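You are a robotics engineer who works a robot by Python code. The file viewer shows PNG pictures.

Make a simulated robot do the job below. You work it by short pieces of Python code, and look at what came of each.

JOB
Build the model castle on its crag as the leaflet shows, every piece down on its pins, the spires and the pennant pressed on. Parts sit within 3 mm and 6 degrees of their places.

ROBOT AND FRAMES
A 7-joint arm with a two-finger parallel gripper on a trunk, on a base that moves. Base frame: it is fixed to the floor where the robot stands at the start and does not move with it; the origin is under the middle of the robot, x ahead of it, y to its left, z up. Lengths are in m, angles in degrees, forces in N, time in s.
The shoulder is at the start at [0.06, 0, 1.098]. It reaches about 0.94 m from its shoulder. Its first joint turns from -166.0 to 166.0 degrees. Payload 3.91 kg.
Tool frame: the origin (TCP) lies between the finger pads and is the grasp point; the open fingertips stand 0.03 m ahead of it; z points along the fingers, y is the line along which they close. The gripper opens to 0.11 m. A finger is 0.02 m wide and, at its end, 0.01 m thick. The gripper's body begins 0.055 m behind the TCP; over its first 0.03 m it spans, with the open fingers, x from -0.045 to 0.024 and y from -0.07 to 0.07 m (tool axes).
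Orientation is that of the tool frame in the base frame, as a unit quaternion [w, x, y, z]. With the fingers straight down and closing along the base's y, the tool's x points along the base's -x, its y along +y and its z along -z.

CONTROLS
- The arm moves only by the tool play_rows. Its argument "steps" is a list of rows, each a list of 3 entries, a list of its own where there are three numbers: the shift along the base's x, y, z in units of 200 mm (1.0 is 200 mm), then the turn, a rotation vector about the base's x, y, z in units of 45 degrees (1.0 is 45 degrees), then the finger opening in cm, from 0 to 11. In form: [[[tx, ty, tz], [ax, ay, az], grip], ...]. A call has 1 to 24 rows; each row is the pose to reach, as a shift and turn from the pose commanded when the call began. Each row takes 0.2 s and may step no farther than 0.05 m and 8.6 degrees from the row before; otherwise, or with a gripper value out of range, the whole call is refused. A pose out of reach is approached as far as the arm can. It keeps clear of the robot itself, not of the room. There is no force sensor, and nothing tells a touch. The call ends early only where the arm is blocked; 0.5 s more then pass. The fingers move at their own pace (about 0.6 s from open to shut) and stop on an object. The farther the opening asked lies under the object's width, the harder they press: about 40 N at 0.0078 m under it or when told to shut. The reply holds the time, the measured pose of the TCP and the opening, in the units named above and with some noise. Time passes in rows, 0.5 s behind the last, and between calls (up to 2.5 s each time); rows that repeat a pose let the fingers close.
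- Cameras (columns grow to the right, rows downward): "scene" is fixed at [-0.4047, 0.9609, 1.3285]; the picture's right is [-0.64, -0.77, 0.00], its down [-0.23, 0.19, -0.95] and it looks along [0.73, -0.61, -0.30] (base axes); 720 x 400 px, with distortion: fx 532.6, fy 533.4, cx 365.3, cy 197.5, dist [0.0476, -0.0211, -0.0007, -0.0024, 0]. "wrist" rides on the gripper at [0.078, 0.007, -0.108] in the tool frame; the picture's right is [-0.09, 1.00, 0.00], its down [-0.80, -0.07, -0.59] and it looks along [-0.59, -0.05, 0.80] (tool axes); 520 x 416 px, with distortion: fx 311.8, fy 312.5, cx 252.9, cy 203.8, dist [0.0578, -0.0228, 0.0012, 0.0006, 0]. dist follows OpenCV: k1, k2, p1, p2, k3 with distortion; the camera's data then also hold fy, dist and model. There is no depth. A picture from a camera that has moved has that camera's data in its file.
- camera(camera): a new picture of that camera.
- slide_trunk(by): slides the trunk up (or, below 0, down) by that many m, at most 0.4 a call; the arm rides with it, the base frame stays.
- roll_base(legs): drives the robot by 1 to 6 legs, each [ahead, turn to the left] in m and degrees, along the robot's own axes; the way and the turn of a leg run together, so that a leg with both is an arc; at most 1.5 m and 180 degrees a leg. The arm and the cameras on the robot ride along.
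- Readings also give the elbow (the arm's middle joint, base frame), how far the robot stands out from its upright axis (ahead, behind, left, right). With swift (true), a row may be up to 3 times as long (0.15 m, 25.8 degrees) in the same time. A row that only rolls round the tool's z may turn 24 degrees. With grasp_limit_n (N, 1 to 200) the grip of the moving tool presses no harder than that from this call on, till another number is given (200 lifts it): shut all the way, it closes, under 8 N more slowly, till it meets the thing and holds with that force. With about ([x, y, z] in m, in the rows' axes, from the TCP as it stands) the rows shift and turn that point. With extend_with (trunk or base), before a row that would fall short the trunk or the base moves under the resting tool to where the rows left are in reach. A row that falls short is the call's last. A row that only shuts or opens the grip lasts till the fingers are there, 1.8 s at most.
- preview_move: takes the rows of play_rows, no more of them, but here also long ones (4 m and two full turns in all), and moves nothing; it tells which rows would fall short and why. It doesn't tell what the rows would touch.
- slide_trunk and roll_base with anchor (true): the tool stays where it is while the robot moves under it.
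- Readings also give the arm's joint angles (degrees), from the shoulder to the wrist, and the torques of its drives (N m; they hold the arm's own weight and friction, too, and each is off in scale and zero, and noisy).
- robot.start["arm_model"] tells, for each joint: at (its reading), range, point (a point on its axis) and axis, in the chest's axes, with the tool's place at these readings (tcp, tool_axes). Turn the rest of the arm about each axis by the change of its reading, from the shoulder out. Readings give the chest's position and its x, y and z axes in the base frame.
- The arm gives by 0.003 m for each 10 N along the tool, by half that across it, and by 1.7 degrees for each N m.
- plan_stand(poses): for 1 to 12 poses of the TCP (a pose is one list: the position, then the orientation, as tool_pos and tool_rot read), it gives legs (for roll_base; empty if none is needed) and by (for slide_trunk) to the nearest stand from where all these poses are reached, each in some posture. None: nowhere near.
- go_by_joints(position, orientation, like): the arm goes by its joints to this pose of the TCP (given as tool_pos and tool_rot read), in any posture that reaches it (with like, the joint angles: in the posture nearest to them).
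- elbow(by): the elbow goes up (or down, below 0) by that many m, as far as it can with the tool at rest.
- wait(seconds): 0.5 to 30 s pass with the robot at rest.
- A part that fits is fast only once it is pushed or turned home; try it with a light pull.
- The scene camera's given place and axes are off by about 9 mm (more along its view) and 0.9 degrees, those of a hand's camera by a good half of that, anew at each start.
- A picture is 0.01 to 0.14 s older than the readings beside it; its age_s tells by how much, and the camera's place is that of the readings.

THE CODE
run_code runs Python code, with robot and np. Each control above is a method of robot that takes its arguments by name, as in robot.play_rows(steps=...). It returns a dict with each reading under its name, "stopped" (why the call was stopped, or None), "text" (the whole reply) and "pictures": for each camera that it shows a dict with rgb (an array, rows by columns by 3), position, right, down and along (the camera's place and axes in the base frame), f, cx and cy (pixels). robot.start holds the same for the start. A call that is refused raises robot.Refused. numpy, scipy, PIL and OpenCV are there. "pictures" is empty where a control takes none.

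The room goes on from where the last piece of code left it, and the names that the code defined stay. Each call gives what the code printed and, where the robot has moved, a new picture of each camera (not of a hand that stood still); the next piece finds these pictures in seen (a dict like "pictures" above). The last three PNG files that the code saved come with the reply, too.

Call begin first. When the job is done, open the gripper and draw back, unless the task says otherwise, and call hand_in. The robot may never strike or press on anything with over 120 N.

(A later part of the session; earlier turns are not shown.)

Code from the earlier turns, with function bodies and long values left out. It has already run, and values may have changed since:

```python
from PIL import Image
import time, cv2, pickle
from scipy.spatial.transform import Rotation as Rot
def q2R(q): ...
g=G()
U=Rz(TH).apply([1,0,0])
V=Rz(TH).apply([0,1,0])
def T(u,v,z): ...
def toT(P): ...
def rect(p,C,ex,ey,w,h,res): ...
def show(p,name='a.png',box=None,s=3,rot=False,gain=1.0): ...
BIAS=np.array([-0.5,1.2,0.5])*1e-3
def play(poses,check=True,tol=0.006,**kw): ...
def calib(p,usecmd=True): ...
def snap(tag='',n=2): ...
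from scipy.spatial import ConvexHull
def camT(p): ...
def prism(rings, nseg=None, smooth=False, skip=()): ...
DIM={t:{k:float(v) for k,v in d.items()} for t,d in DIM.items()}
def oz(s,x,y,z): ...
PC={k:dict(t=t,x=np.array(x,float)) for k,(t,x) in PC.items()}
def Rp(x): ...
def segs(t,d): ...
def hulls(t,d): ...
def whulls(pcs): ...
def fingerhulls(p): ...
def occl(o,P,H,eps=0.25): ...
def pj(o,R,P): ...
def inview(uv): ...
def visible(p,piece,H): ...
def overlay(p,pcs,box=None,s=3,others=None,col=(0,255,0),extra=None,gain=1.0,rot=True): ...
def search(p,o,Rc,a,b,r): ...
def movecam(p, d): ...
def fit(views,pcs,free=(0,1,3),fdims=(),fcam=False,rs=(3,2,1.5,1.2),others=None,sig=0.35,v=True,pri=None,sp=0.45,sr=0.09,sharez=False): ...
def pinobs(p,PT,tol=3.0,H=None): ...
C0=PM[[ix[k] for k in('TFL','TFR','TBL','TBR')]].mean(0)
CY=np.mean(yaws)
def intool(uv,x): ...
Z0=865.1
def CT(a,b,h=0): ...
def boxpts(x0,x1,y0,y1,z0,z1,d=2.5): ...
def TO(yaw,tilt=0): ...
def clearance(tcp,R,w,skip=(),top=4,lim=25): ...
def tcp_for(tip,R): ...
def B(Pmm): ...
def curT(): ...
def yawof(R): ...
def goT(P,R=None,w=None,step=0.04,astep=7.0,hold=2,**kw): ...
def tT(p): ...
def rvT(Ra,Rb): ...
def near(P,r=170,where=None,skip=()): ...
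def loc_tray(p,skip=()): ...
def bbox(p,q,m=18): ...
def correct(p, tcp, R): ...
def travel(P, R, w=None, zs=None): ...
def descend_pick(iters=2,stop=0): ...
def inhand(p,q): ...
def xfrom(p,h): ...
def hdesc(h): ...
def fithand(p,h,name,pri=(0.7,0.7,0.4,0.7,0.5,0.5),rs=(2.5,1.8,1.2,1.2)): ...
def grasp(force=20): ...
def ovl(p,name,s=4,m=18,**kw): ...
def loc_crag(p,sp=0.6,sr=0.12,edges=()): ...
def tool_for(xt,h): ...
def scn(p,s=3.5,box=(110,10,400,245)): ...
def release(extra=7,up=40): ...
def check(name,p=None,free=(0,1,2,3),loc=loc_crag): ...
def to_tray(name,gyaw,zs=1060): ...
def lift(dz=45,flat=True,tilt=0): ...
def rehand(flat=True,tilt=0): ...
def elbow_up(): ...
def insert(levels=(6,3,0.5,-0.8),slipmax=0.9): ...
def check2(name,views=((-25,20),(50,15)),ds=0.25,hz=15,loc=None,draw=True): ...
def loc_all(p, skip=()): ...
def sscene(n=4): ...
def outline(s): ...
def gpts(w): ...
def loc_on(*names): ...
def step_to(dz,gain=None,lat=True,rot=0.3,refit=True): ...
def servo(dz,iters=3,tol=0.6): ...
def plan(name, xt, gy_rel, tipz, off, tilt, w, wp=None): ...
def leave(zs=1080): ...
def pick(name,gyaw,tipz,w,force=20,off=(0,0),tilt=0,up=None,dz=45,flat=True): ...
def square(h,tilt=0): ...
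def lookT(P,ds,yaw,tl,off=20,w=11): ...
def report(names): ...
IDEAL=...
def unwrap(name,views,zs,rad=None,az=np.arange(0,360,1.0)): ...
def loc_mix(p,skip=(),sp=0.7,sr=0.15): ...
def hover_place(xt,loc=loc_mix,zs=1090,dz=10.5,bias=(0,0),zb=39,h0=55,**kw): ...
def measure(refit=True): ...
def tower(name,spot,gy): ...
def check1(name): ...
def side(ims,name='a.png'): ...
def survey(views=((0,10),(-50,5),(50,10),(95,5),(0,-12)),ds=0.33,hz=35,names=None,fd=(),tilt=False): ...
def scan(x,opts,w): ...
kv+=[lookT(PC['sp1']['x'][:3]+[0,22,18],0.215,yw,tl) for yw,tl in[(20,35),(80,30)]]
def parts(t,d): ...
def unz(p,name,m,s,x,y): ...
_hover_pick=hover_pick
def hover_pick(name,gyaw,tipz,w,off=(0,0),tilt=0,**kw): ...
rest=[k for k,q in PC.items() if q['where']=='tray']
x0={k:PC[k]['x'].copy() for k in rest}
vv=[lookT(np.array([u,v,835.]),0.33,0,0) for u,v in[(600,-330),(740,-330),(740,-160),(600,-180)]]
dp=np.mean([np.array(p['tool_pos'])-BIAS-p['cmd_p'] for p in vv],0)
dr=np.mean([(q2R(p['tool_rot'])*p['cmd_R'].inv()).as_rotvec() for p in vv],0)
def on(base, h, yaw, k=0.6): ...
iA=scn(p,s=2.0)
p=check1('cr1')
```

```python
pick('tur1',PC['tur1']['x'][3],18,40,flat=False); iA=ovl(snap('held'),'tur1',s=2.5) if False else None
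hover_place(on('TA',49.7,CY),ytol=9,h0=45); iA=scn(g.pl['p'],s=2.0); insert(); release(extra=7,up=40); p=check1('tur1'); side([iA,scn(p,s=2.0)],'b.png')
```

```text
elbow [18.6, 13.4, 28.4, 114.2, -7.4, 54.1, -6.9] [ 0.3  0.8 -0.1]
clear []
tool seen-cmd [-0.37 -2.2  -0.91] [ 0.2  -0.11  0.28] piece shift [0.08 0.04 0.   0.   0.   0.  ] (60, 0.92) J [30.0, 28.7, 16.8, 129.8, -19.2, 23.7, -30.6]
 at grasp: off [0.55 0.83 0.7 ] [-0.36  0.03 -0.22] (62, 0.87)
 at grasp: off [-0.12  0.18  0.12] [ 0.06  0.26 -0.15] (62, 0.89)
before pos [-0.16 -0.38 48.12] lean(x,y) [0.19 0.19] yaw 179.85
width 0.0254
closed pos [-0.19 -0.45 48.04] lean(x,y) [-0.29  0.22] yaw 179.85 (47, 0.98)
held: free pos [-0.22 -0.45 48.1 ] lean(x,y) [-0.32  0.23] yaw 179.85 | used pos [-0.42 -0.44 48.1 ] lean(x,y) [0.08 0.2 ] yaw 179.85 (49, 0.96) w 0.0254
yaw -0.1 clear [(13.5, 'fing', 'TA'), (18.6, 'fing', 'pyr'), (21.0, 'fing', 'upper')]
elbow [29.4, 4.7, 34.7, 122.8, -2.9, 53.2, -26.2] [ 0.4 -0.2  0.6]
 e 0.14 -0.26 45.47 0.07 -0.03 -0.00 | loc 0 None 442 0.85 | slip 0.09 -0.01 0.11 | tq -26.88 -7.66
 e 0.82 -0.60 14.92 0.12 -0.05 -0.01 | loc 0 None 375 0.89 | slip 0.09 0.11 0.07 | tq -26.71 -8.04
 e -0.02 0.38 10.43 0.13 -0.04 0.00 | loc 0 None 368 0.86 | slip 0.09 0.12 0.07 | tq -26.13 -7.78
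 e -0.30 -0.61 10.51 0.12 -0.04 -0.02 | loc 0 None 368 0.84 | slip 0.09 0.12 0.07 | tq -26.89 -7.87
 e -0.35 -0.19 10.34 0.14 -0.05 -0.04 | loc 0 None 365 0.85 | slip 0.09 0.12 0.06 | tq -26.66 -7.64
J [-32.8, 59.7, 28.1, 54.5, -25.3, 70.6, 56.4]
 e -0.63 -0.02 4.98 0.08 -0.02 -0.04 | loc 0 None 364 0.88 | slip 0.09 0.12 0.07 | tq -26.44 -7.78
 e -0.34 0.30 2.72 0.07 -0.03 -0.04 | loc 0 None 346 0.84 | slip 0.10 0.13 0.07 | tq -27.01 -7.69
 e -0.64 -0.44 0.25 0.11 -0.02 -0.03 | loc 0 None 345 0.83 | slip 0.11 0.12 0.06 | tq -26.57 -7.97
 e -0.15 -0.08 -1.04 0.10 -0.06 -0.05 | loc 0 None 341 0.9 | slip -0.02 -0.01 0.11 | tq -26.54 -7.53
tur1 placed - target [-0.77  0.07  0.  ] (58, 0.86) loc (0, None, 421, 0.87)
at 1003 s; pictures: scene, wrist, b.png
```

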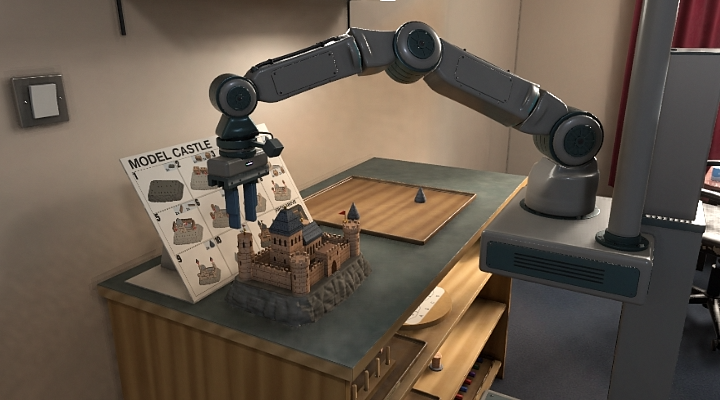

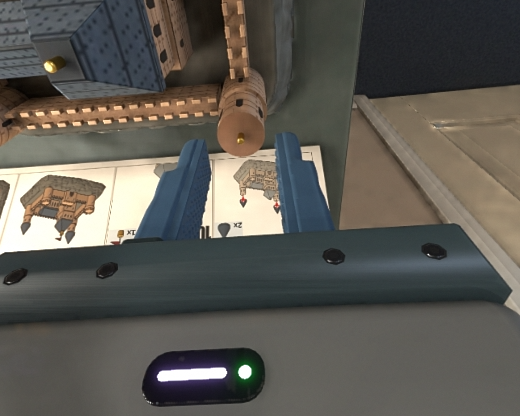

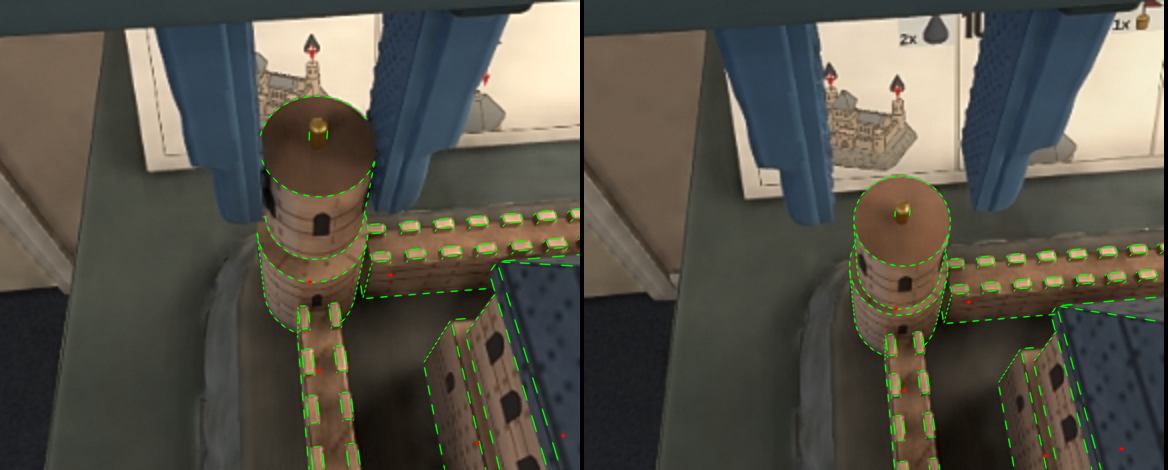

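```python
leave(); travel(np.array([700,-220,1020.]),TO(90,20)); elbow_up(); print(toT(g.last['elbow']))
travel(np.array([830,-170,960.]),TO(90,20),zs=1020); print(toT(g.last['elbow']))
hover_pick('tur2',90,20.5,39,tilt=20,up=32,zs=930); print(toT(g.last['elbow']))
```

```text
elbow [24.8, 13.8, 35.4, 114.6, -9.4, 54.2, -4.9] [-1.6  0.8  3.4]
elbow [25.6, 39.0, 16.8, 85.3, 10.3, 61.7, -107.5] [1.  0.3 0.1]
[ 0.3893 -0.2516  1.3712]
[ 0.492  -0.2208  1.2363]
clear [(6.2, 'fing', 'rim')]
tool seen-cmd [ 0.91 -0.93 -1.52] [-0.06 -0.03  0.11] piece shift [-0.01  0.02  0.    0.    0.    0.  ] (60, 0.93) J [6.9, 67.6, 15.8, 48.7, 6.0, 65.0, -93.5]
[ 0.5075 -0.1812  1.2064]
at 1016 s; pictures: scene, wrist, a.png
```

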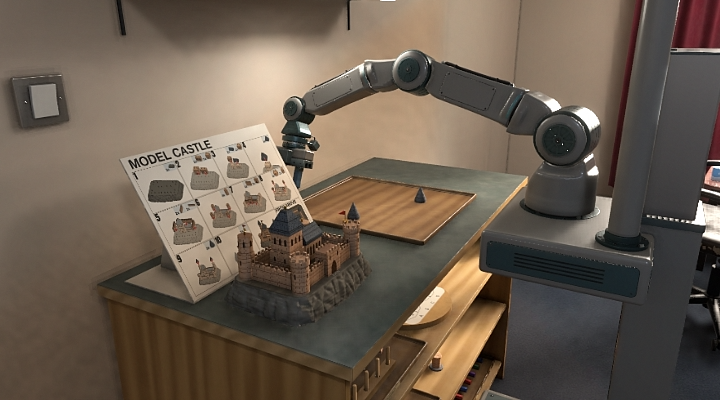

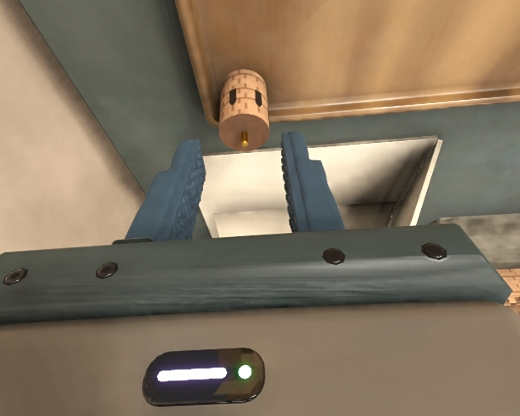

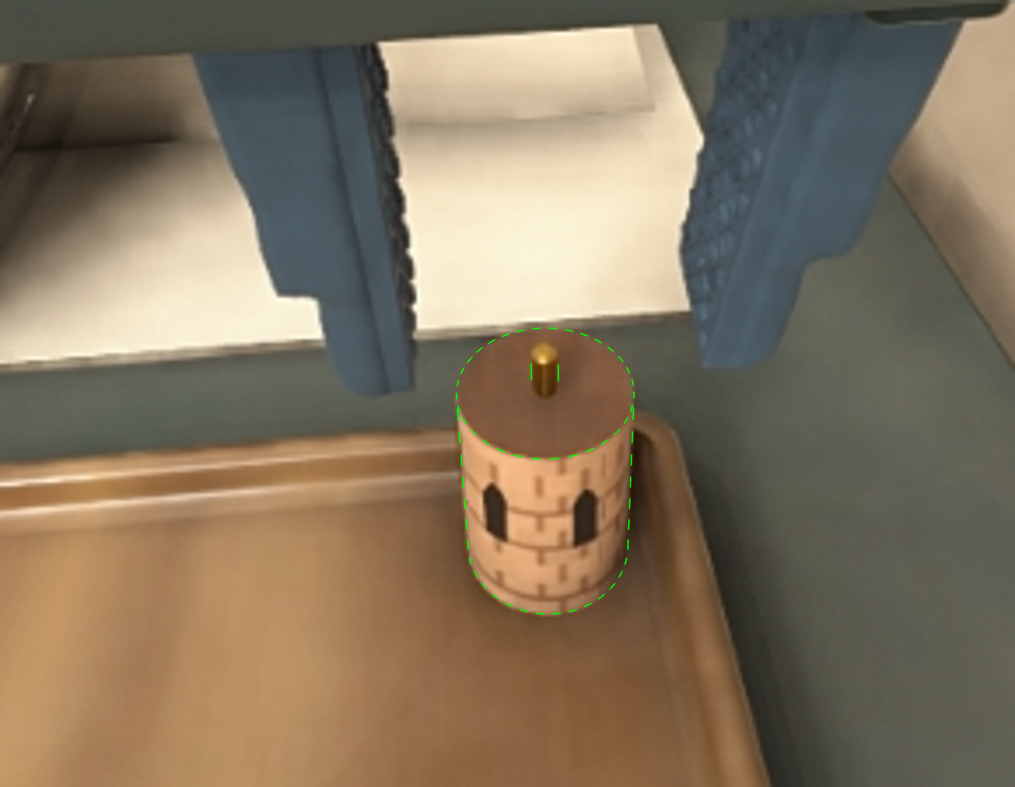

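```python
descend_pick(iters=1); grasp(20); lift(40,False,20)
goT(curT()+[-20,-80,30],step=0.02); travel(np.array([680,-190,1040.]),g.R,zs=1040)
hover_place(on('TC',49.7,CY-60),ytol=9,h0=45); iA=scn(g.pl['p'],s=2.0); insert(); release(extra=7,up=40); p=check1('tur2'); side([iA,scn(p,s=2.0)],'b.png')
```

```text
at grasp: off [-0.32  0.19  0.75] [-0.04 -0.03  0.11] (61, 0.9)
 at grasp: off [ 0.16 -0.51 -0.4 ] [-0.01 -0.03  0.07] (61, 0.85)
before pos [ 6.39  0.17 49.06] lean(x,y) [-19.59  -0.03] yaw -138.77
width 0.0257
closed pos [ 6.25 -0.22 49.03] lean(x,y) [-19.75  -0.14] yaw -138.72 (47, 0.89)
held: free pos [ 6.32 -0.26 48.95] lean(x,y) [-19.82  -0.08] yaw -138.71 | used pos [ 6.2  -0.27 49.07] lean(x,y) [-19.65  -0.04] yaw -138.75 (48, 0.92) w 0.0257
yaw -20.4 clear [(13.9, 'fing', 'TC')]
 e 0.92 -0.72 45.05 0.14 0.08 -0.07 | loc 0 None 152 0.88 | slip 0.08 -0.05 0.06 | tq -20.15 -7.32
 e 0.30 -0.67 15.28 0.15 0.06 0.05 | loc 0 None 227 0.85 | slip 0.09 -0.03 -0.01 | tq -20.65 -7.31
 e 0.08 -0.54 11.18 0.13 0.11 -0.00 | loc 0 None 239 0.85 | slip 0.07 -0.10 -0.01 | tq -20.21 -7.16
 e -0.27 0.75 10.65 0.14 0.08 0.05 | loc 0 None 241 0.86 | slip 0.12 -0.02 -0.02 | tq -19.96 -7.2
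 e 0.23 0.07 9.53 0.15 0.08 0.07 | loc 0 None 243 0.82 | slip 0.13 0.00 -0.03 | tq -20.45 -7.04
J [-41.7, 34.8, -4.3, 100.6, -24.9, 36.5, 77.6]
 e -0.17 0.10 5.91 0.14 0.10 0.03 | loc 0 None 244 0.85 | slip 0.15 -0.02 -0.06 | tq -19.89 -7.15
 e -0.02 0.41 3.06 0.18 0.03 -0.01 | loc 0 None 255 0.8 | slip 0.14 -0.01 -0.08 | tq -20.66 -7.17
 e 0.01 -0.41 0.30 0.17 0.01 0.01 | loc 0 None 250 0.81 | slip 0.14 -0.01 -0.05 | tq -20.77 -7.0
 e 0.08 -0.30 -0.48 0.18 0.01 0.01 | loc 0 None 255 0.8 | slip 0.02 -0.02 0.01 | tq -19.97 -6.29
tur2 placed - target [-0.43 -0.08  0.  ] (52, 0.87) loc (0, None, 169, 0.83)
at 1045 s; pictures: scene, wrist, b.png
```

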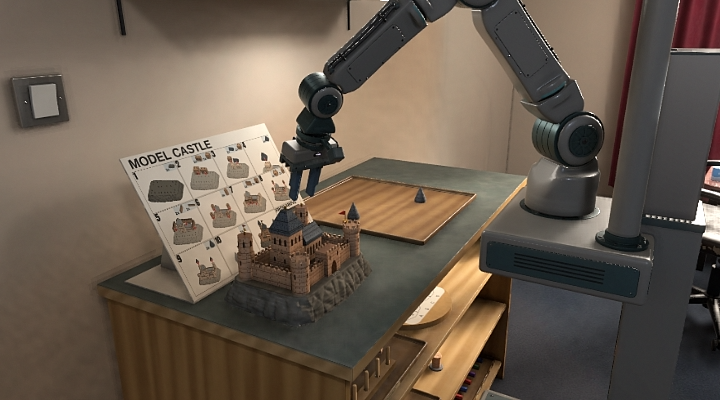

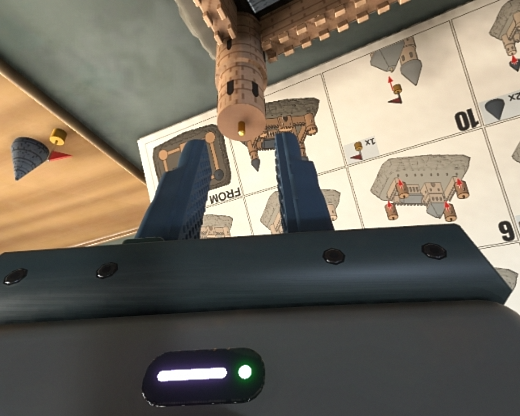

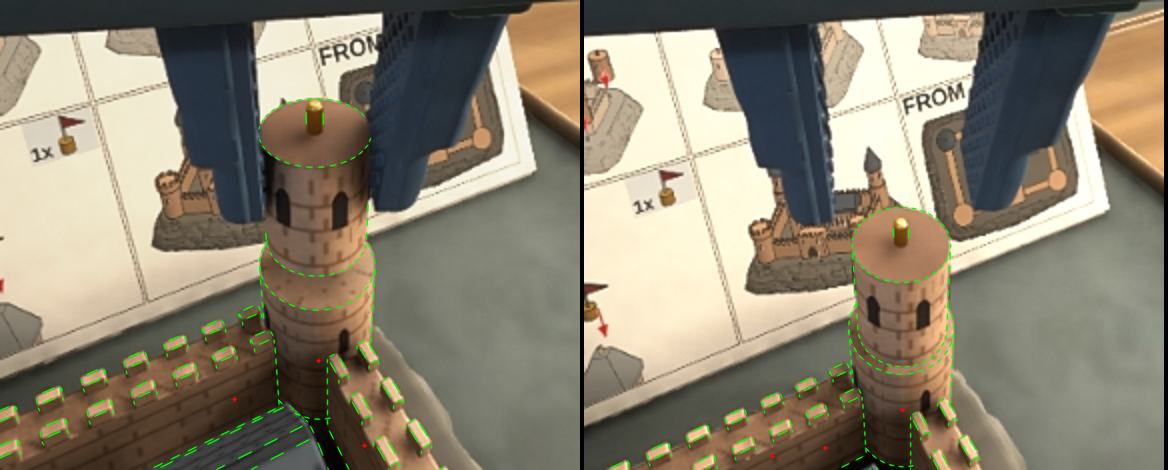

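```python
g.zsafe=1085
sv=survey(views=((0,20),(-45,10),(50,15),(100,10),(0,-8)),ds=0.35,hz=45)
Image.fromarray(overlay(sv[0],near(C0,200),box=(90,0,430,245),s=3.2)).save('b.png')
```

```text
keep    off [-0.48 -0.61 -0.42] yaw -0.0 (277, 0.82)
hall    off [-0.66 -0.2   0.03] yaw 0.4 (135, 0.93)
upper   off [-1.03 -0.78 -0.31] yaw 0.2 (129, 0.81)
pyr     off [-1.28 -1.22 -0.01] yaw 0.6 (433, 0.72)
roof    off [-0.65 -0.52 -0.27] yaw 0.5 (452, 0.73)
TA      off [-0.22  0.31 -0.21] yaw 0.0 (184, 0.87)
TB      off [-0.04  0.13 -0.63] yaw 0.0 (90, 0.89)
TC      off [-0.41  0.1   0.03] yaw 0.0 (156, 0.81)
TD      off [-0.51  0.03 -0.42] yaw 0.0 (81, 0.84)
tur1    off [-0.73  0.38 -0.6 ] yaw 0.0 (236, 0.89)
tur2    off [-0.61 -0.06 -0.25] yaw 0.0 (248, 0.85)
cr1     off [ 0.2   0.07 -0.64] yaw 0.0 (265, 0.78)
cr2     off [-0.94 -0.38 -0.4 ] yaw 0.0 (282, 0.81)
long    off [ 0.1  -0.65  0.04] yaw 0.0 (846, 0.77)
sideA   off [ 0.14 -0.33 -0.1 ] yaw 0.2 (464, 0.83)
sideB   off [-0.28 -0.13  0.04] yaw 0.2 (507, 0.83)
shortA  off [-0.47 -0.1  -0.28] yaw 0.1 (332, 0.83)
shortB  off [ 0.13 -0.05 -0.34] yaw 0.4 (350, 0.86)
gate    off [ 0.01 -0.21 -0.09] yaw 0.1 (456, 0.87)
at 1060 s; pictures: scene, wrist, b.png
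```

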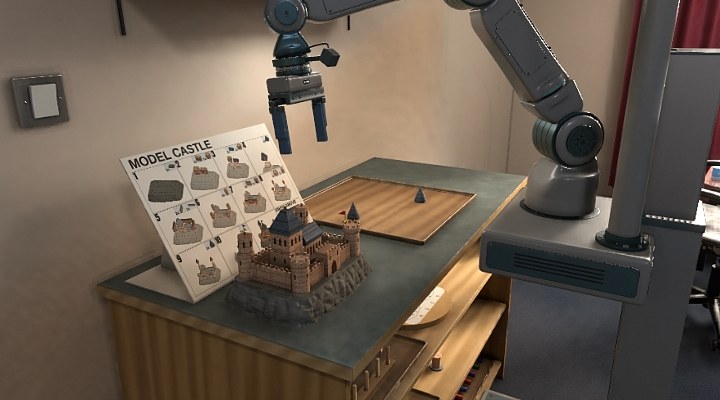

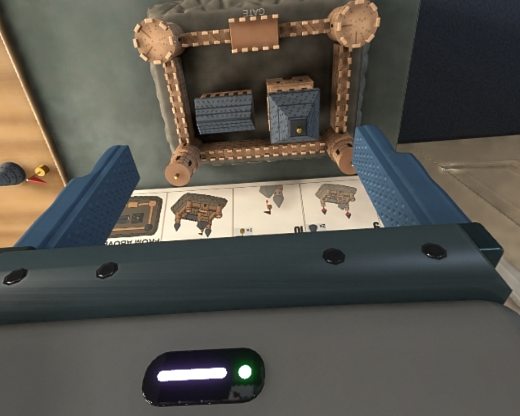

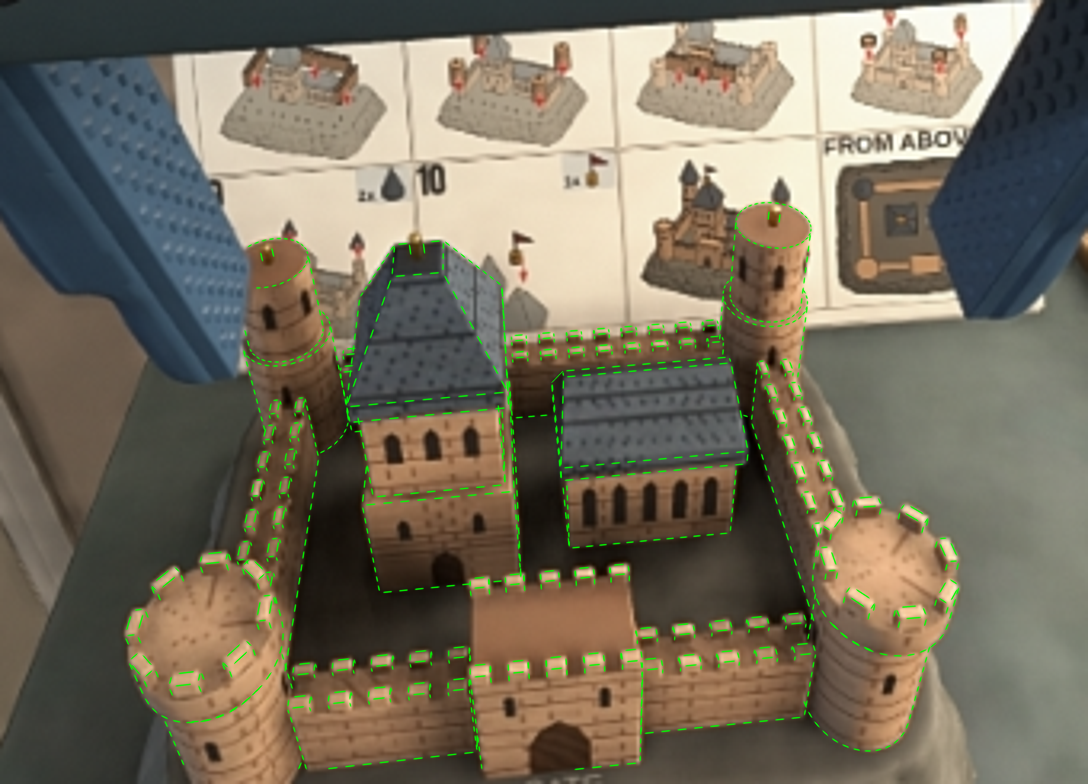

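```python
g.quiet=False
pick('sp2',0,1.2,46,force=35,up=54,dz=55,flat=False)
hover_place(on('tur2',85.5,CY,k=0.8),ytol=9,h0=45,zs=1095); Image.fromarray(scn(g.pl['p'],s=2.6)).save('b.png')
```

```text
clear []
tool seen-cmd [ 0.54 -0.54  0.54] [ 0.02 -0.07  0.21] piece shift [-0.03  0.06  0.    0.    0.    0.  ] (32, 1.0) J [16.9, 34.4, -11.4, 114.2, 12.4, 32.5, -37.2]
 at grasp: off [ 0.86 -0.96 -0.2 ] [ 0.05 -0.11 -0.18] (32, 1.0)
 at grasp: off [ 0.15  0.33 -0.25] [ 0.07 -0.03  0.22] (32, 1.0)
before pos [ 0.16 -0.37 30.95] lean(x,y) [-0.03  0.07] yaw -179.78
width 0.0322
closed pos [ 0.42 -0.33 30.83] lean(x,y) [-0.15  0.17] yaw -179.78 (30, 0.97)
held: free pos [ 0.28 -0.32 30.94] lean(x,y) [-0.07  0.16] yaw -179.78 | used pos [ 0.27 -0.29 30.95] lean(x,y) [-0.04  0.09] yaw -179.78 (30, 0.97) w 0.0322
yaw 0.3 clear [(5.7, 'fing', 'tur2')]
 e 0.30 -0.93 44.11 -0.09 0.06 0.03 | loc 0 None 502 0.91 | slip -0.08 0.03 0.01 | tq -21.57 -7.47
 e 1.34 0.36 16.10 -0.06 0.07 0.02 | loc 0 None 478 0.87 | slip 0.09 0.00 -0.11 | tq -22.03 -7.68
 e -0.90 -0.40 10.22 -0.05 0.06 0.06 | loc 0 None 470 0.85 | slip 0.01 0.01 -0.07 | tq -21.86 -8.06
 e -0.02 -0.16 10.25 -0.06 0.05 0.02 | loc 0 None 479 0.87 | slip 0.03 0.01 -0.07 | tq -22.1 -7.57
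J [-30.6, 37.7, 1.2, 88.8, -0.8, 53.3, 31.6]
at 1084 s; pictures: scene, wrist, a.png, b.png
```

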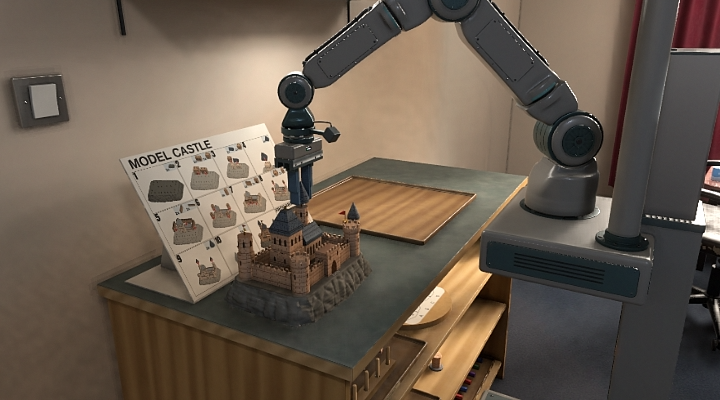

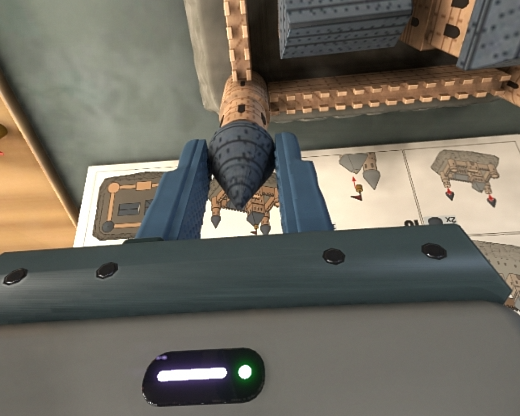

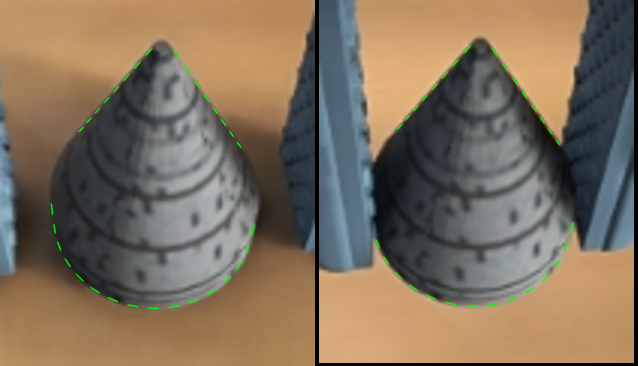

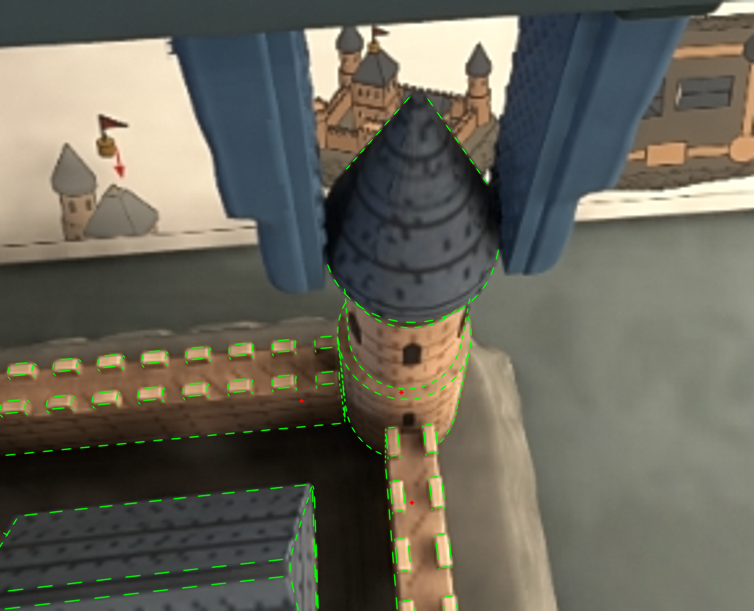

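```python
def press(levels,maxlag=6.5,maxslip=2.5):
    k=g.pl
    if 'base' not in k: k['base']=-np.mean(k['offs'][-3:],0); k['s0']=g.hm[0].copy()
    for dz in levels:
        goT(k['base']+[0,0,dz],step=0.001,hold=3); print('aim %.1f'%dz,end=''); p,e=measure()
        if e[2]-dz>maxlag or np.linalg.norm(g.hm[0]-k['s0'])>maxslip: print('limit'); break
    return p
p=press((7,5,3,1,-1),maxlag=3.5); Image.fromarray(scn(p,s=2.6)).save('b.png')
```

```text
aim 7.0 e -0.74 -0.24 7.58 -0.06 0.08 0.03 | loc 0 None 470 0.85 | slip -0.01 0.02 -0.05 | tq -21.53 -7.75
aim 5.0 e -0.43 0.34 5.94 -0.05 0.04 0.05 | loc 0 None 462 0.84 | slip -0.04 0.02 -0.03 | tq -21.79 -7.67
aim 3.0 e 0.11 -0.24 3.53 -0.07 0.04 0.02 | loc 0 None 455 0.83 | slip -0.01 0.01 -0.05 | tq -21.8 -7.65
aim 1.0 e -0.55 -0.22 2.02 -0.03 0.04 0.01 | loc 0 None 464 0.83 | slip -0.03 0.01 -0.05 | tq -21.62 -7.21
aim -1.0 e -0.34 0.24 -0.33 -0.04 0.03 0.00 | loc 0 None 461 0.82 | slip -0.03 0.04 -0.02 | tq -21.75 -7.32
at 1091 s; pictures: scene, wrist, b.png
```

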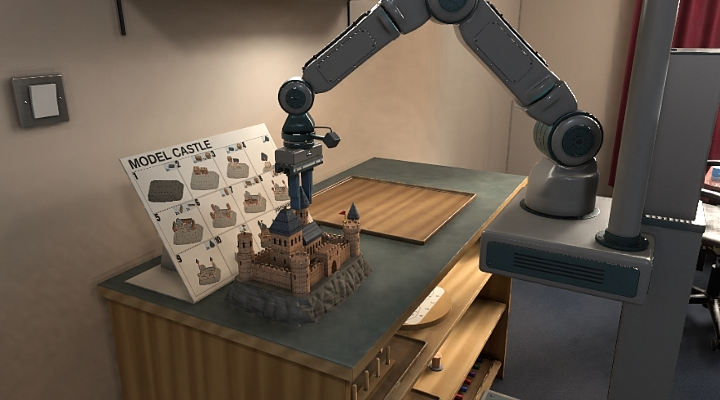

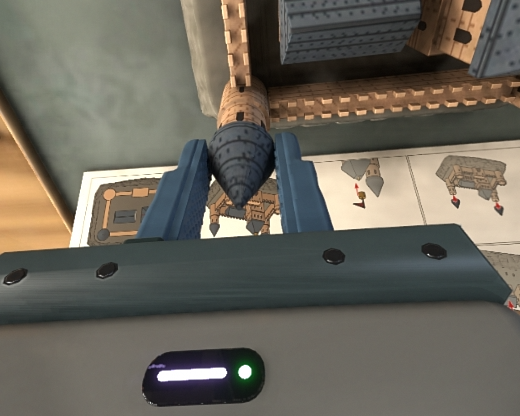

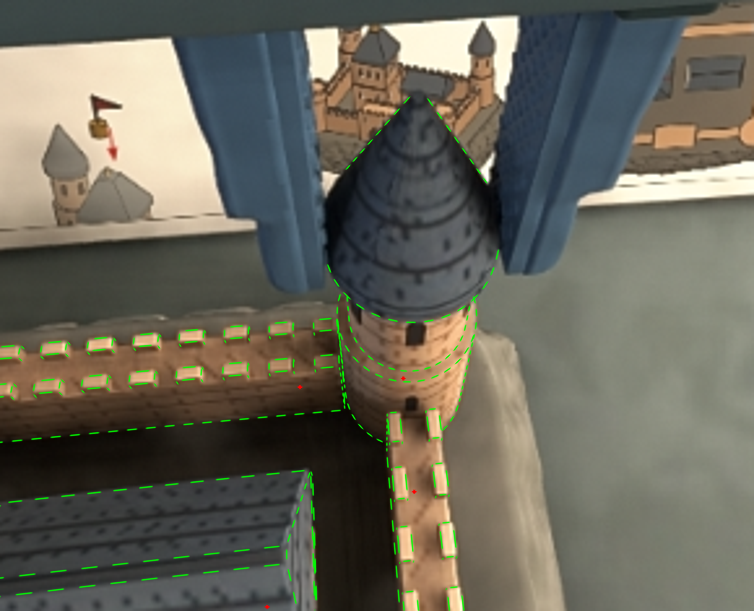

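```python
_play=play
def play(poses,check=True,tol=None,**kw): return _play(poses,check=check,tol=tol or getattr(g,'tol',0.006),**kw)
g.tol=0.014
p=press((-2.5,-4,-5.5,-7),maxlag=7); print(g.last['joint torques'],g.last['width'])
Image.fromarray(scn(p,s=2.6)).save('b.png')
```

```text
aim -2.5 e -0.06 -0.08 -0.34 -0.04 0.09 0.03 | loc 0 None 456 0.82 | slip -0.01 0.03 -0.04 | tq -20.38 -6.76
aim -4.0 e 0.07 -0.11 -0.51 -0.06 0.13 0.03 | loc 0 None 454 0.81 | slip -0.01 0.04 -0.04 | tq -18.05 -5.65
aim -5.5 e 0.07 0.02 -0.60 -0.10 0.07 0.00 | loc 0 None 449 0.82 | slip -0.01 0.04 -0.05 | tq -16.96 -5.09
aim -7.0 e 0.10 0.07 -0.66 -0.10 0.08 -0.06 | loc 0 None 449 0.82 | slip -0.00 0.03 -0.06 | tq -14.76 -4.07
[-0.2, -14.76, 0.02, -4.07, 0.02, -0.32, 0.03] 0.0322
at 1095 s; pictures: scene, wrist, b.png
```

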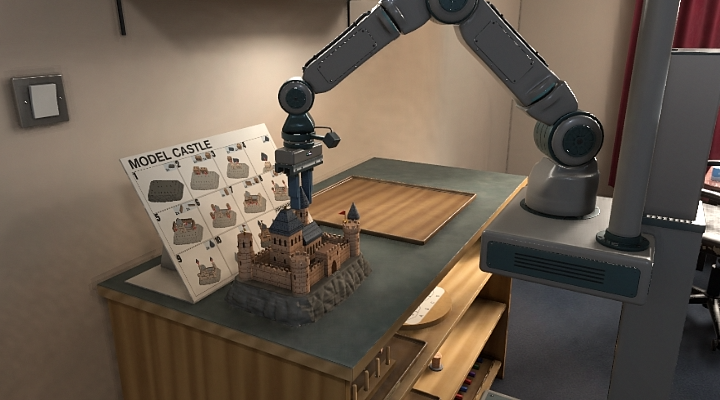

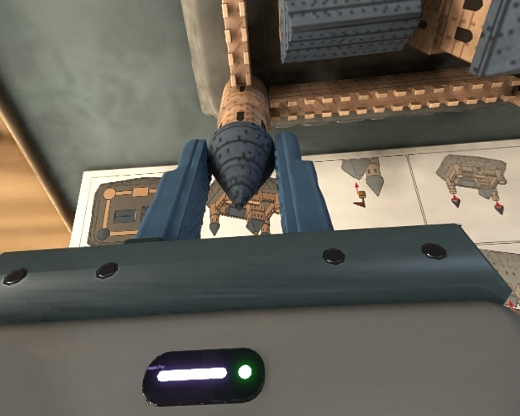

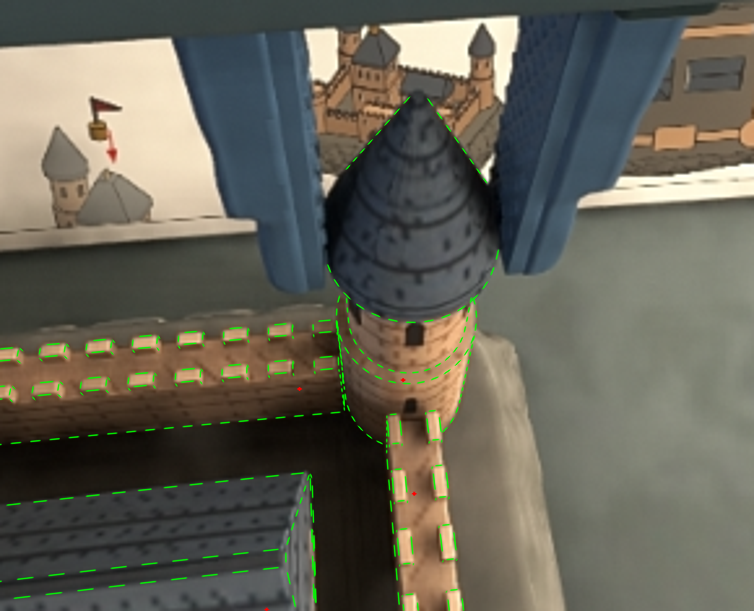

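```python
pA=g.pl['p']; pB=press((-3,0,3),maxlag=7)
bx=(195,70,290,215)
side([np.array(show(q,None,box=bx,s=4,rot=True,gain=1.4)) for q in(pA,pB)],'b.png')
```

```text
aim -3.0 e -0.35 0.30 -0.40 -0.11 0.08 -0.15 | loc 0 None 453 0.82 | slip -0.02 0.03 -0.06 | tq -19.24 -5.74
aim 0.0 e -0.11 0.41 0.45 -0.08 0.05 0.01 | loc 0 None 452 0.83 | slip -0.01 0.04 -0.07 | tq -22.06 -7.57
aim 3.0 e -0.22 0.64 3.48 -0.05 -0.02 -0.01 | loc 0 None 452 0.88 | slip -0.01 0.04 -0.07 | tq -21.77 -7.53
at 1100 s; pictures: scene, wrist, b.png
```

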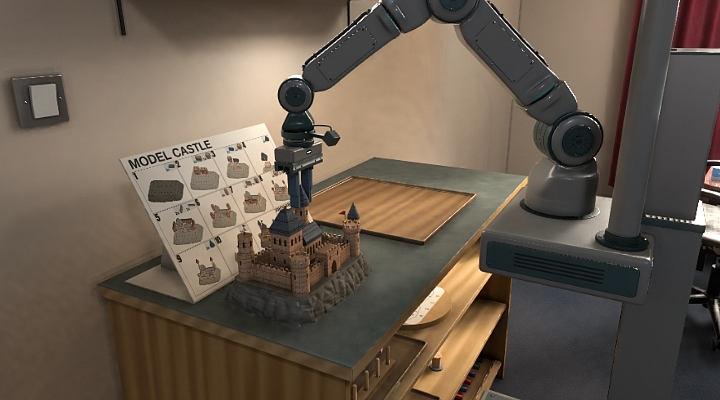

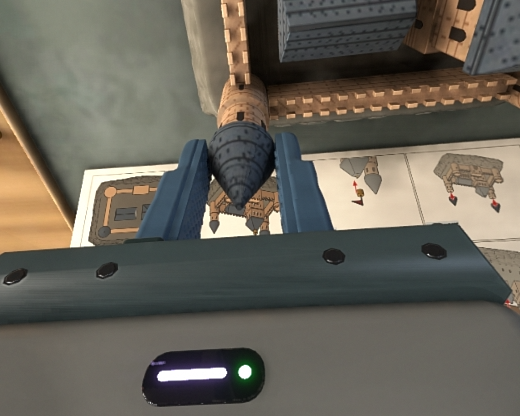

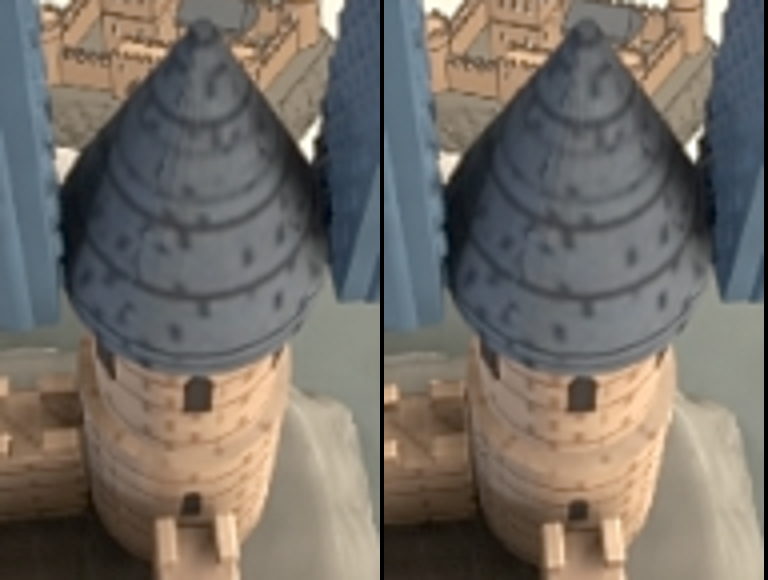

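```python
press((0,-2.5,-0.8)); g.tol=0.006
release(extra=7,up=60); p=check1('sp2'); iA=scn(p,s=2.0)
g.quiet=True; g.zsafe=1090
pick('sp1',90,1.2,46,force=35,up=54,dz=55,flat=False)
hover_place(on('tur1',85.3,CY-90,k=0.8),ytol=9,h0=45,zs=1095); side([iA,scn(g.pl['p'],s=2.0)],'b.png')
```

```text
aim 0.0 e -0.10 0.54 0.04 -0.07 0.03 0.03 | loc 0 None 459 0.84 | slip -0.01 0.03 -0.05 | tq -22.0 -7.28
aim -2.5 e -0.25 0.43 -0.44 -0.08 0.14 -0.11 | loc 0 None 455 0.84 | slip -0.01 0.03 -0.05 | tq -18.85 -5.56
aim -0.8 e -0.26 0.42 -0.26 -0.07 0.01 -0.02 | loc 0 None 465 0.82 | slip -0.02 0.03 -0.04 | tq -21.41 -7.02
sp2 placed - target [-0.24  0.36  0.  ] (32, 0.91) loc (0, None, 466, 0.89)
clear []
tool seen-cmd [-0.34 -0.79 -0.67] [-0.08  0.1   0.06] piece shift [0.01 0.   0.   0.   0.   0.  ] (32, 0.97) J [5.5, 40.0, 9.6, 102.3, -9.8, 38.7, -80.6]
 at grasp: off [1.05 0.85 0.34] [-0.01  0.04  0.07] (32, 0.78)
 at grasp: off [-0.25 -0.42  0.12] [-0.05  0.03  0.02] (32, 0.88)
before pos [-0.45 -0.27 31.32] lean(x,y) [0.05 0.03] yaw -89.98
width 0.0323
closed pos [-0.49 -0.19 31.23] lean(x,y) [-0.05 -0.13] yaw -89.98 (30, 0.83)
held: free pos [-0.64 -0.21 31.4 ] lean(x,y) [ 0.02 -0.11] yaw -89.98 | used pos [-0.6  -0.23 31.33] lean(x,y) [ 0.05 -0.  ] yaw -89.98 (30, 1.0) w 0.0323
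yaw 0.1 clear [(5.9, 'fing', 'tur1'), (18.1, 'fing', 'pyr'), (20.4, 'fing', 'upper')]
 e -0.45 -1.71 45.64 0.06 -0.12 0.05 | loc 0 None 540 0.84 | slip 0.04 -0.10 0.10 | tq -26.62 -8.18
 e 0.48 -0.42 15.49 0.09 -0.12 0.04 | loc 0 None 467 0.85 | slip 0.15 -0.01 0.04 | tq -26.68 -8.53
 e 0.27 0.82 9.56 0.12 -0.13 0.04 | loc 0 None 437 0.87 | slip 0.07 -0.03 0.06 | tq -27.05 -8.26
 e -0.08 -0.31 10.24 0.11 -0.14 0.08 | loc 0 None 454 0.86 | slip 0.10 -0.05 0.05 | tq -26.53 -8.56
J [-43.6, 56.3, 2.9, 53.0, -2.6, 70.7, 45.7]
at 1132 s; pictures: scene, wrist, b.png
```

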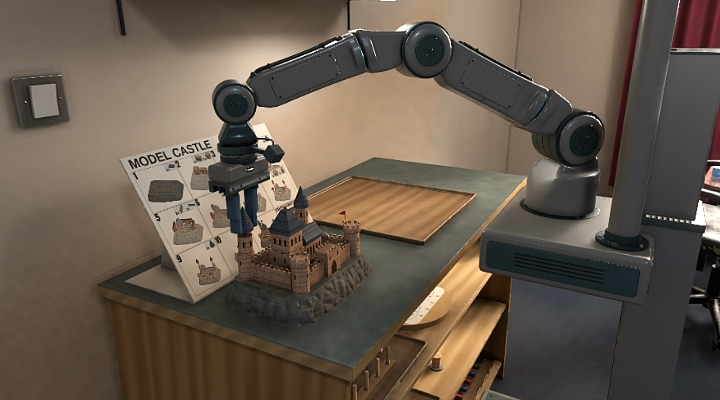

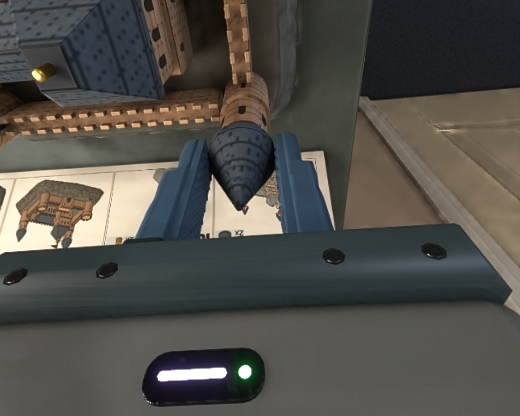

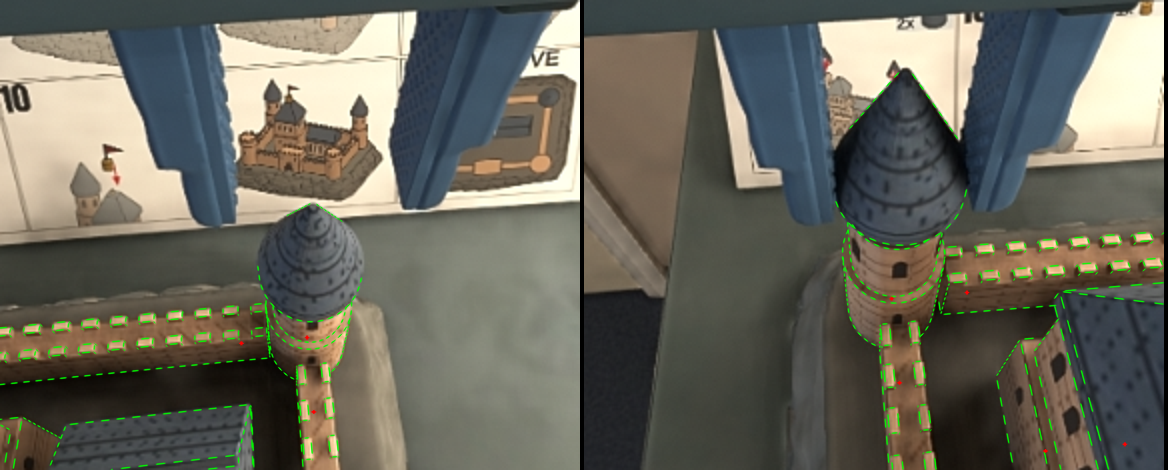

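```python
p=press((7,5,3,1),maxlag=2.5)
if g.pl['e'][2]>2.8: raise RuntimeError('stalled')
g.tol=0.014
pA=press((-1,-3,-5,-7,-8.5),maxlag=8.5); pB=press((-3,0,3),maxlag=8.5)
side([np.array(show(q,None,box=bx,s=4,rot=True,gain=1.4)) for q in(pA,pB)],'b.png')
```

```text
aim 7.0 e -0.64 0.46 7.27 0.13 -0.10 0.06 | loc 0 None 432 0.85 | slip 0.01 -0.03 0.10 | tq -26.94 -8.51
aim 5.0 e -0.37 1.04 4.62 0.12 -0.10 0.05 | loc 0 None 413 0.84 | slip 0.02 0.01 0.09 | tq -27.17 -8.4
aim 3.0 e 0.20 0.54 2.77 0.13 -0.11 0.04 | loc 0 None 418 0.84 | slip -0.03 -0.01 0.10 | tq -26.8 -8.65
aim 1.0 e -0.45 0.49 1.01 0.11 -0.11 0.05 | loc 0 None 414 0.84 | slip -0.04 -0.00 0.11 | tq -26.93 -8.39
aim -1.0 e 0.16 0.42 0.19 0.11 -0.07 0.01 | loc 0 None 408 0.85 | slip -0.04 0.00 0.11 | tq -25.09 -7.44
aim -3.0 e 0.22 0.32 0.03 0.12 -0.00 -0.01 | loc 0 None 409 0.84 | slip -0.05 -0.01 0.11 | tq -22.47 -6.18
aim -5.0 e 0.16 0.47 -0.16 0.15 -0.07 -0.11 | loc 0 None 395 0.83 | slip -0.04 -0.01 0.11 | tq -20.3 -5.33
aim -7.0 e -0.03 0.30 -0.29 0.12 0.05 -0.26 | loc 0 None 402 0.83 | slip -0.05 -0.01 0.11 | tq -17.77 -3.67
aim -8.5 e 0.12 0.36 -0.53 0.14 0.02 -0.20 | loc 0 None 401 0.8 | slip -0.02 0.01 0.10 | tq -15.36 -2.89
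aim -3.0 e 0.13 0.56 0.00 0.11 -0.11 -0.05 | loc 0 None 407 0.84 | slip -0.04 -0.00 0.11 | tq -22.45 -6.36
aim 0.0 e -0.26 0.05 0.32 0.10 -0.17 0.03 | loc 0 None 413 0.87 | slip -0.05 0.02 0.11 | tq -26.29 -8.05
aim 3.0 e -0.66 1.10 2.66 0.06 -0.13 0.03 | loc 0 None 406 0.82 | slip -0.05 0.00 0.11 | tq -26.91 -8.49
at 1148 s; pictures: scene, wrist, b.png
```

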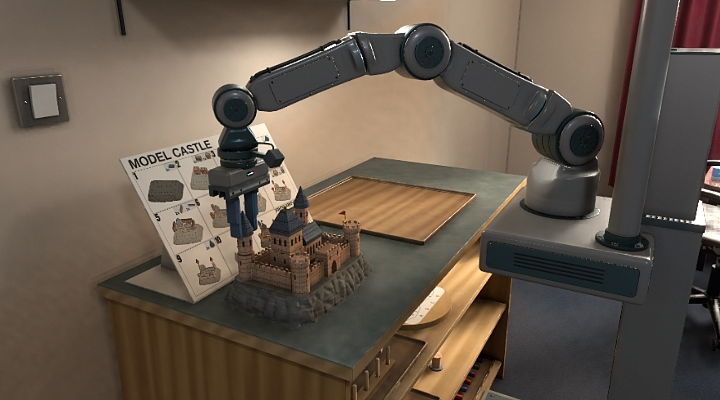

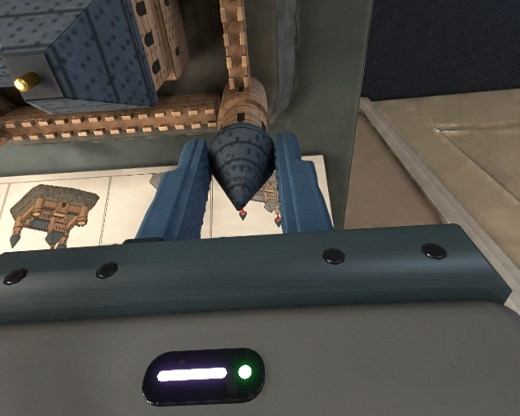

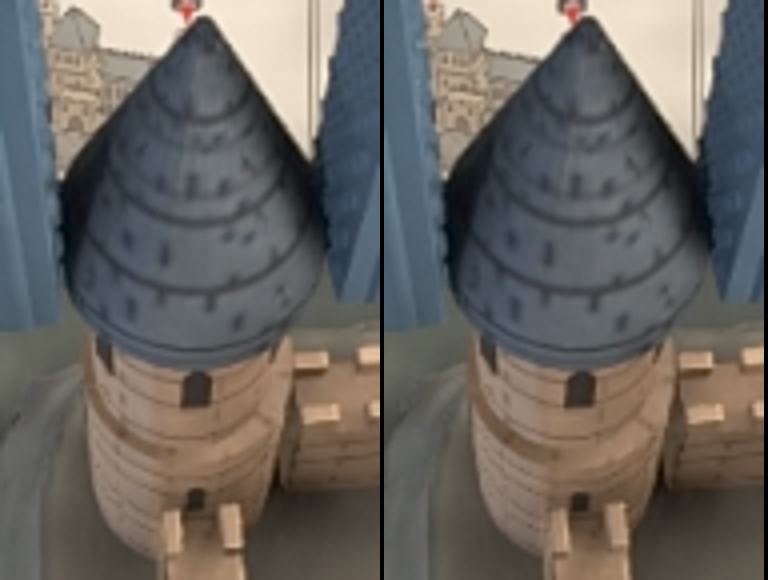

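```python
def shift(pa,pb,c,h=5):
    A=cv2.resize(cv2.cvtColor(pa['rgb'],cv2.COLOR_RGB2GRAY),None,fx=8,fy=8,interpolation=cv2.INTER_CUBIC); B_=cv2.resize(cv2.cvtColor(pb['rgb'],cv2.COLOR_RGB2GRAY),None,fx=8,fy=8,interpolation=cv2.INTER_CUBIC)
    x,y=int(c[0]*8),int(c[1]*8); h*=8; r=cv2.matchTemplate(B_[y-h-48:y+h+48,x-h-48:x+h+48],A[y-h:y+h,x-h:x+h],cv2.TM_CCOEFF_NORMED); _,m,_,l=cv2.minMaxLoc(r); return ((np.array(l)-48)/8).tolist(),round(m,2)
def expect(pa,pb,P): return (pj(*camT(pb),np.array([P]))-pj(*camT(pa),np.array([P])))[0].round(2)
pB=press((5.2,),maxlag=8.5)
print('turret window',shift(pA,pB,(290-197/4,215-393/4),4),'if left behind',expect(pA,pB,PC['tur1']['x'][:3]+[-13.5,0,20]))
print('tower window',shift(pA,pB,(290-196/4,215-494/4),3),'if left behind',expect(pA,pB,PC['TA']['x'][:3]+[-16,0,36]))
```

```text
aim 5.2 e -0.72 0.47 4.53 0.05 -0.12 0.05 | loc 0 None 413 0.83 | slip -0.03 0.00 0.10 | tq -26.87 -8.43
turret window ([0.125, 0.0], 0.99) if left behind [ 0.35 -2.01]
tower window ([1.0, -1.5], 0.98) if left behind [ 0.42 -0.93]
at 1150 s; pictures: scene, wrist
```

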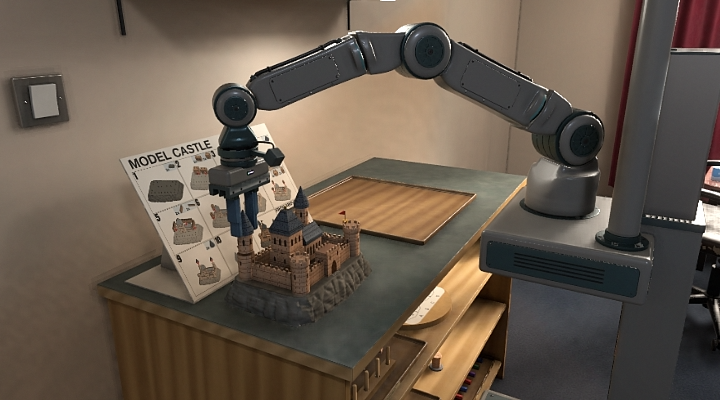

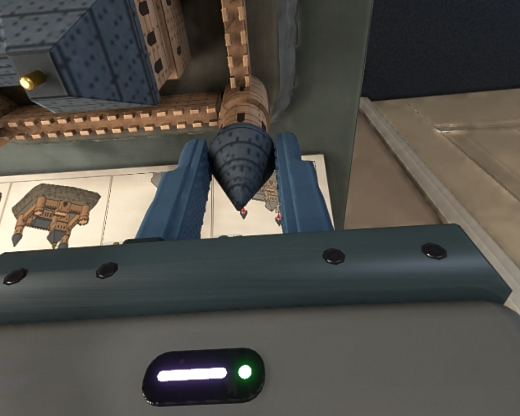

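```python
press((2.5,0,-2,-0.3)); g.tol=0.006
release(extra=7,up=60); p=check1('sp1')
_parts6=parts
def parts(t,d):
    if t=='penf':
        o=_parts6('pen',d); tri_=np.array([[1.2,d['z0']],[d['L'],d['zt']],[1.2,d['z1']]])
        # thin triangular plate, built as a prism along -y
        M=np.array([[1,0,0],[0,0,-1],[0,1,0.]]); seg,pts=prism([np.c_[tri_,np.full(3,z)] for z in(-0.5,0.5)])
        seg[2][:3]=[0,0,-1]
        return o+[([s_@M.T for s_ in seg[:4]]+[seg[4]],pts@M.T)]
    return _parts6(t,d)
DIM['penf']=dict(DIM['pen'],z0=26.,z1=39.5,zt=32.8,L=22.); PC['pen']['t']='penf'
leave(1090); pv=[]
for yw,tl in[(-10,25),(60,25),(100,0),(80,-15)]:
    p=lookT(PC['pen']['x'][:3]+[0,0,15],0.22,yw,tl) if yw>0 else lookT(PC['pen']['x'][:3]+[0,-15,15],0.24,yw,tl); pv.append(p)
x0=PC['pen']['x'].copy()
fit(pv+kv[2:],[PC['pen']],free=(0,1,3),fcam=True,fdims=[('penf',k) for k in('z0','z1','zt','L','D','H')],sp=0.4,sr=0.05); print(PC['pen']['x']-x0,{k:round(float(v),2) for k,v in DIM['penf'].items()})
g.quiet=False; side([ovl(p,'pen',s=4,m=10) for p in pv])
```

```text
aim 2.5 e -0.36 1.01 2.53 0.03 -0.12 0.04 | loc 0 None 409 0.84 | slip -0.02 0.00 0.10 | tq -27.05 -8.53
aim 0.0 e -0.16 0.22 0.11 0.09 -0.11 -0.03 | loc 0 None 408 0.87 | slip -0.06 0.00 0.11 | tq -25.99 -8.19
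aim -2.0 e -0.10 0.25 -0.07 0.11 -0.12 -0.04 | loc 0 None 404 0.86 | slip -0.05 0.00 0.12 | tq -23.7 -7.01
aim -0.3 e -0.09 0.32 0.05 0.10 -0.15 -0.01 | loc 0 None 407 0.85 | slip -0.04 0.00 0.11 | tq -24.76 -7.32
sp1 placed - target [-0.07  0.37  0.  ] (32, 0.94) loc (0, None, 516, 0.87)
penf [656.44 -83.34 824.2   64.37   0.     0.  ] sd [0.21 0.21 0.65] n,inl (312, 0.74)
[ 0.3833 -0.2482  0.     -0.0505  0.      0.    ] {'D': 13.03, 'H': 11.65, 'P': 40.0, 'z0': 26.26, 'z1': 38.05, 'zt': 32.53, 'L': 22.15}
at 1171 s; pictures: scene, wrist, a.png
```

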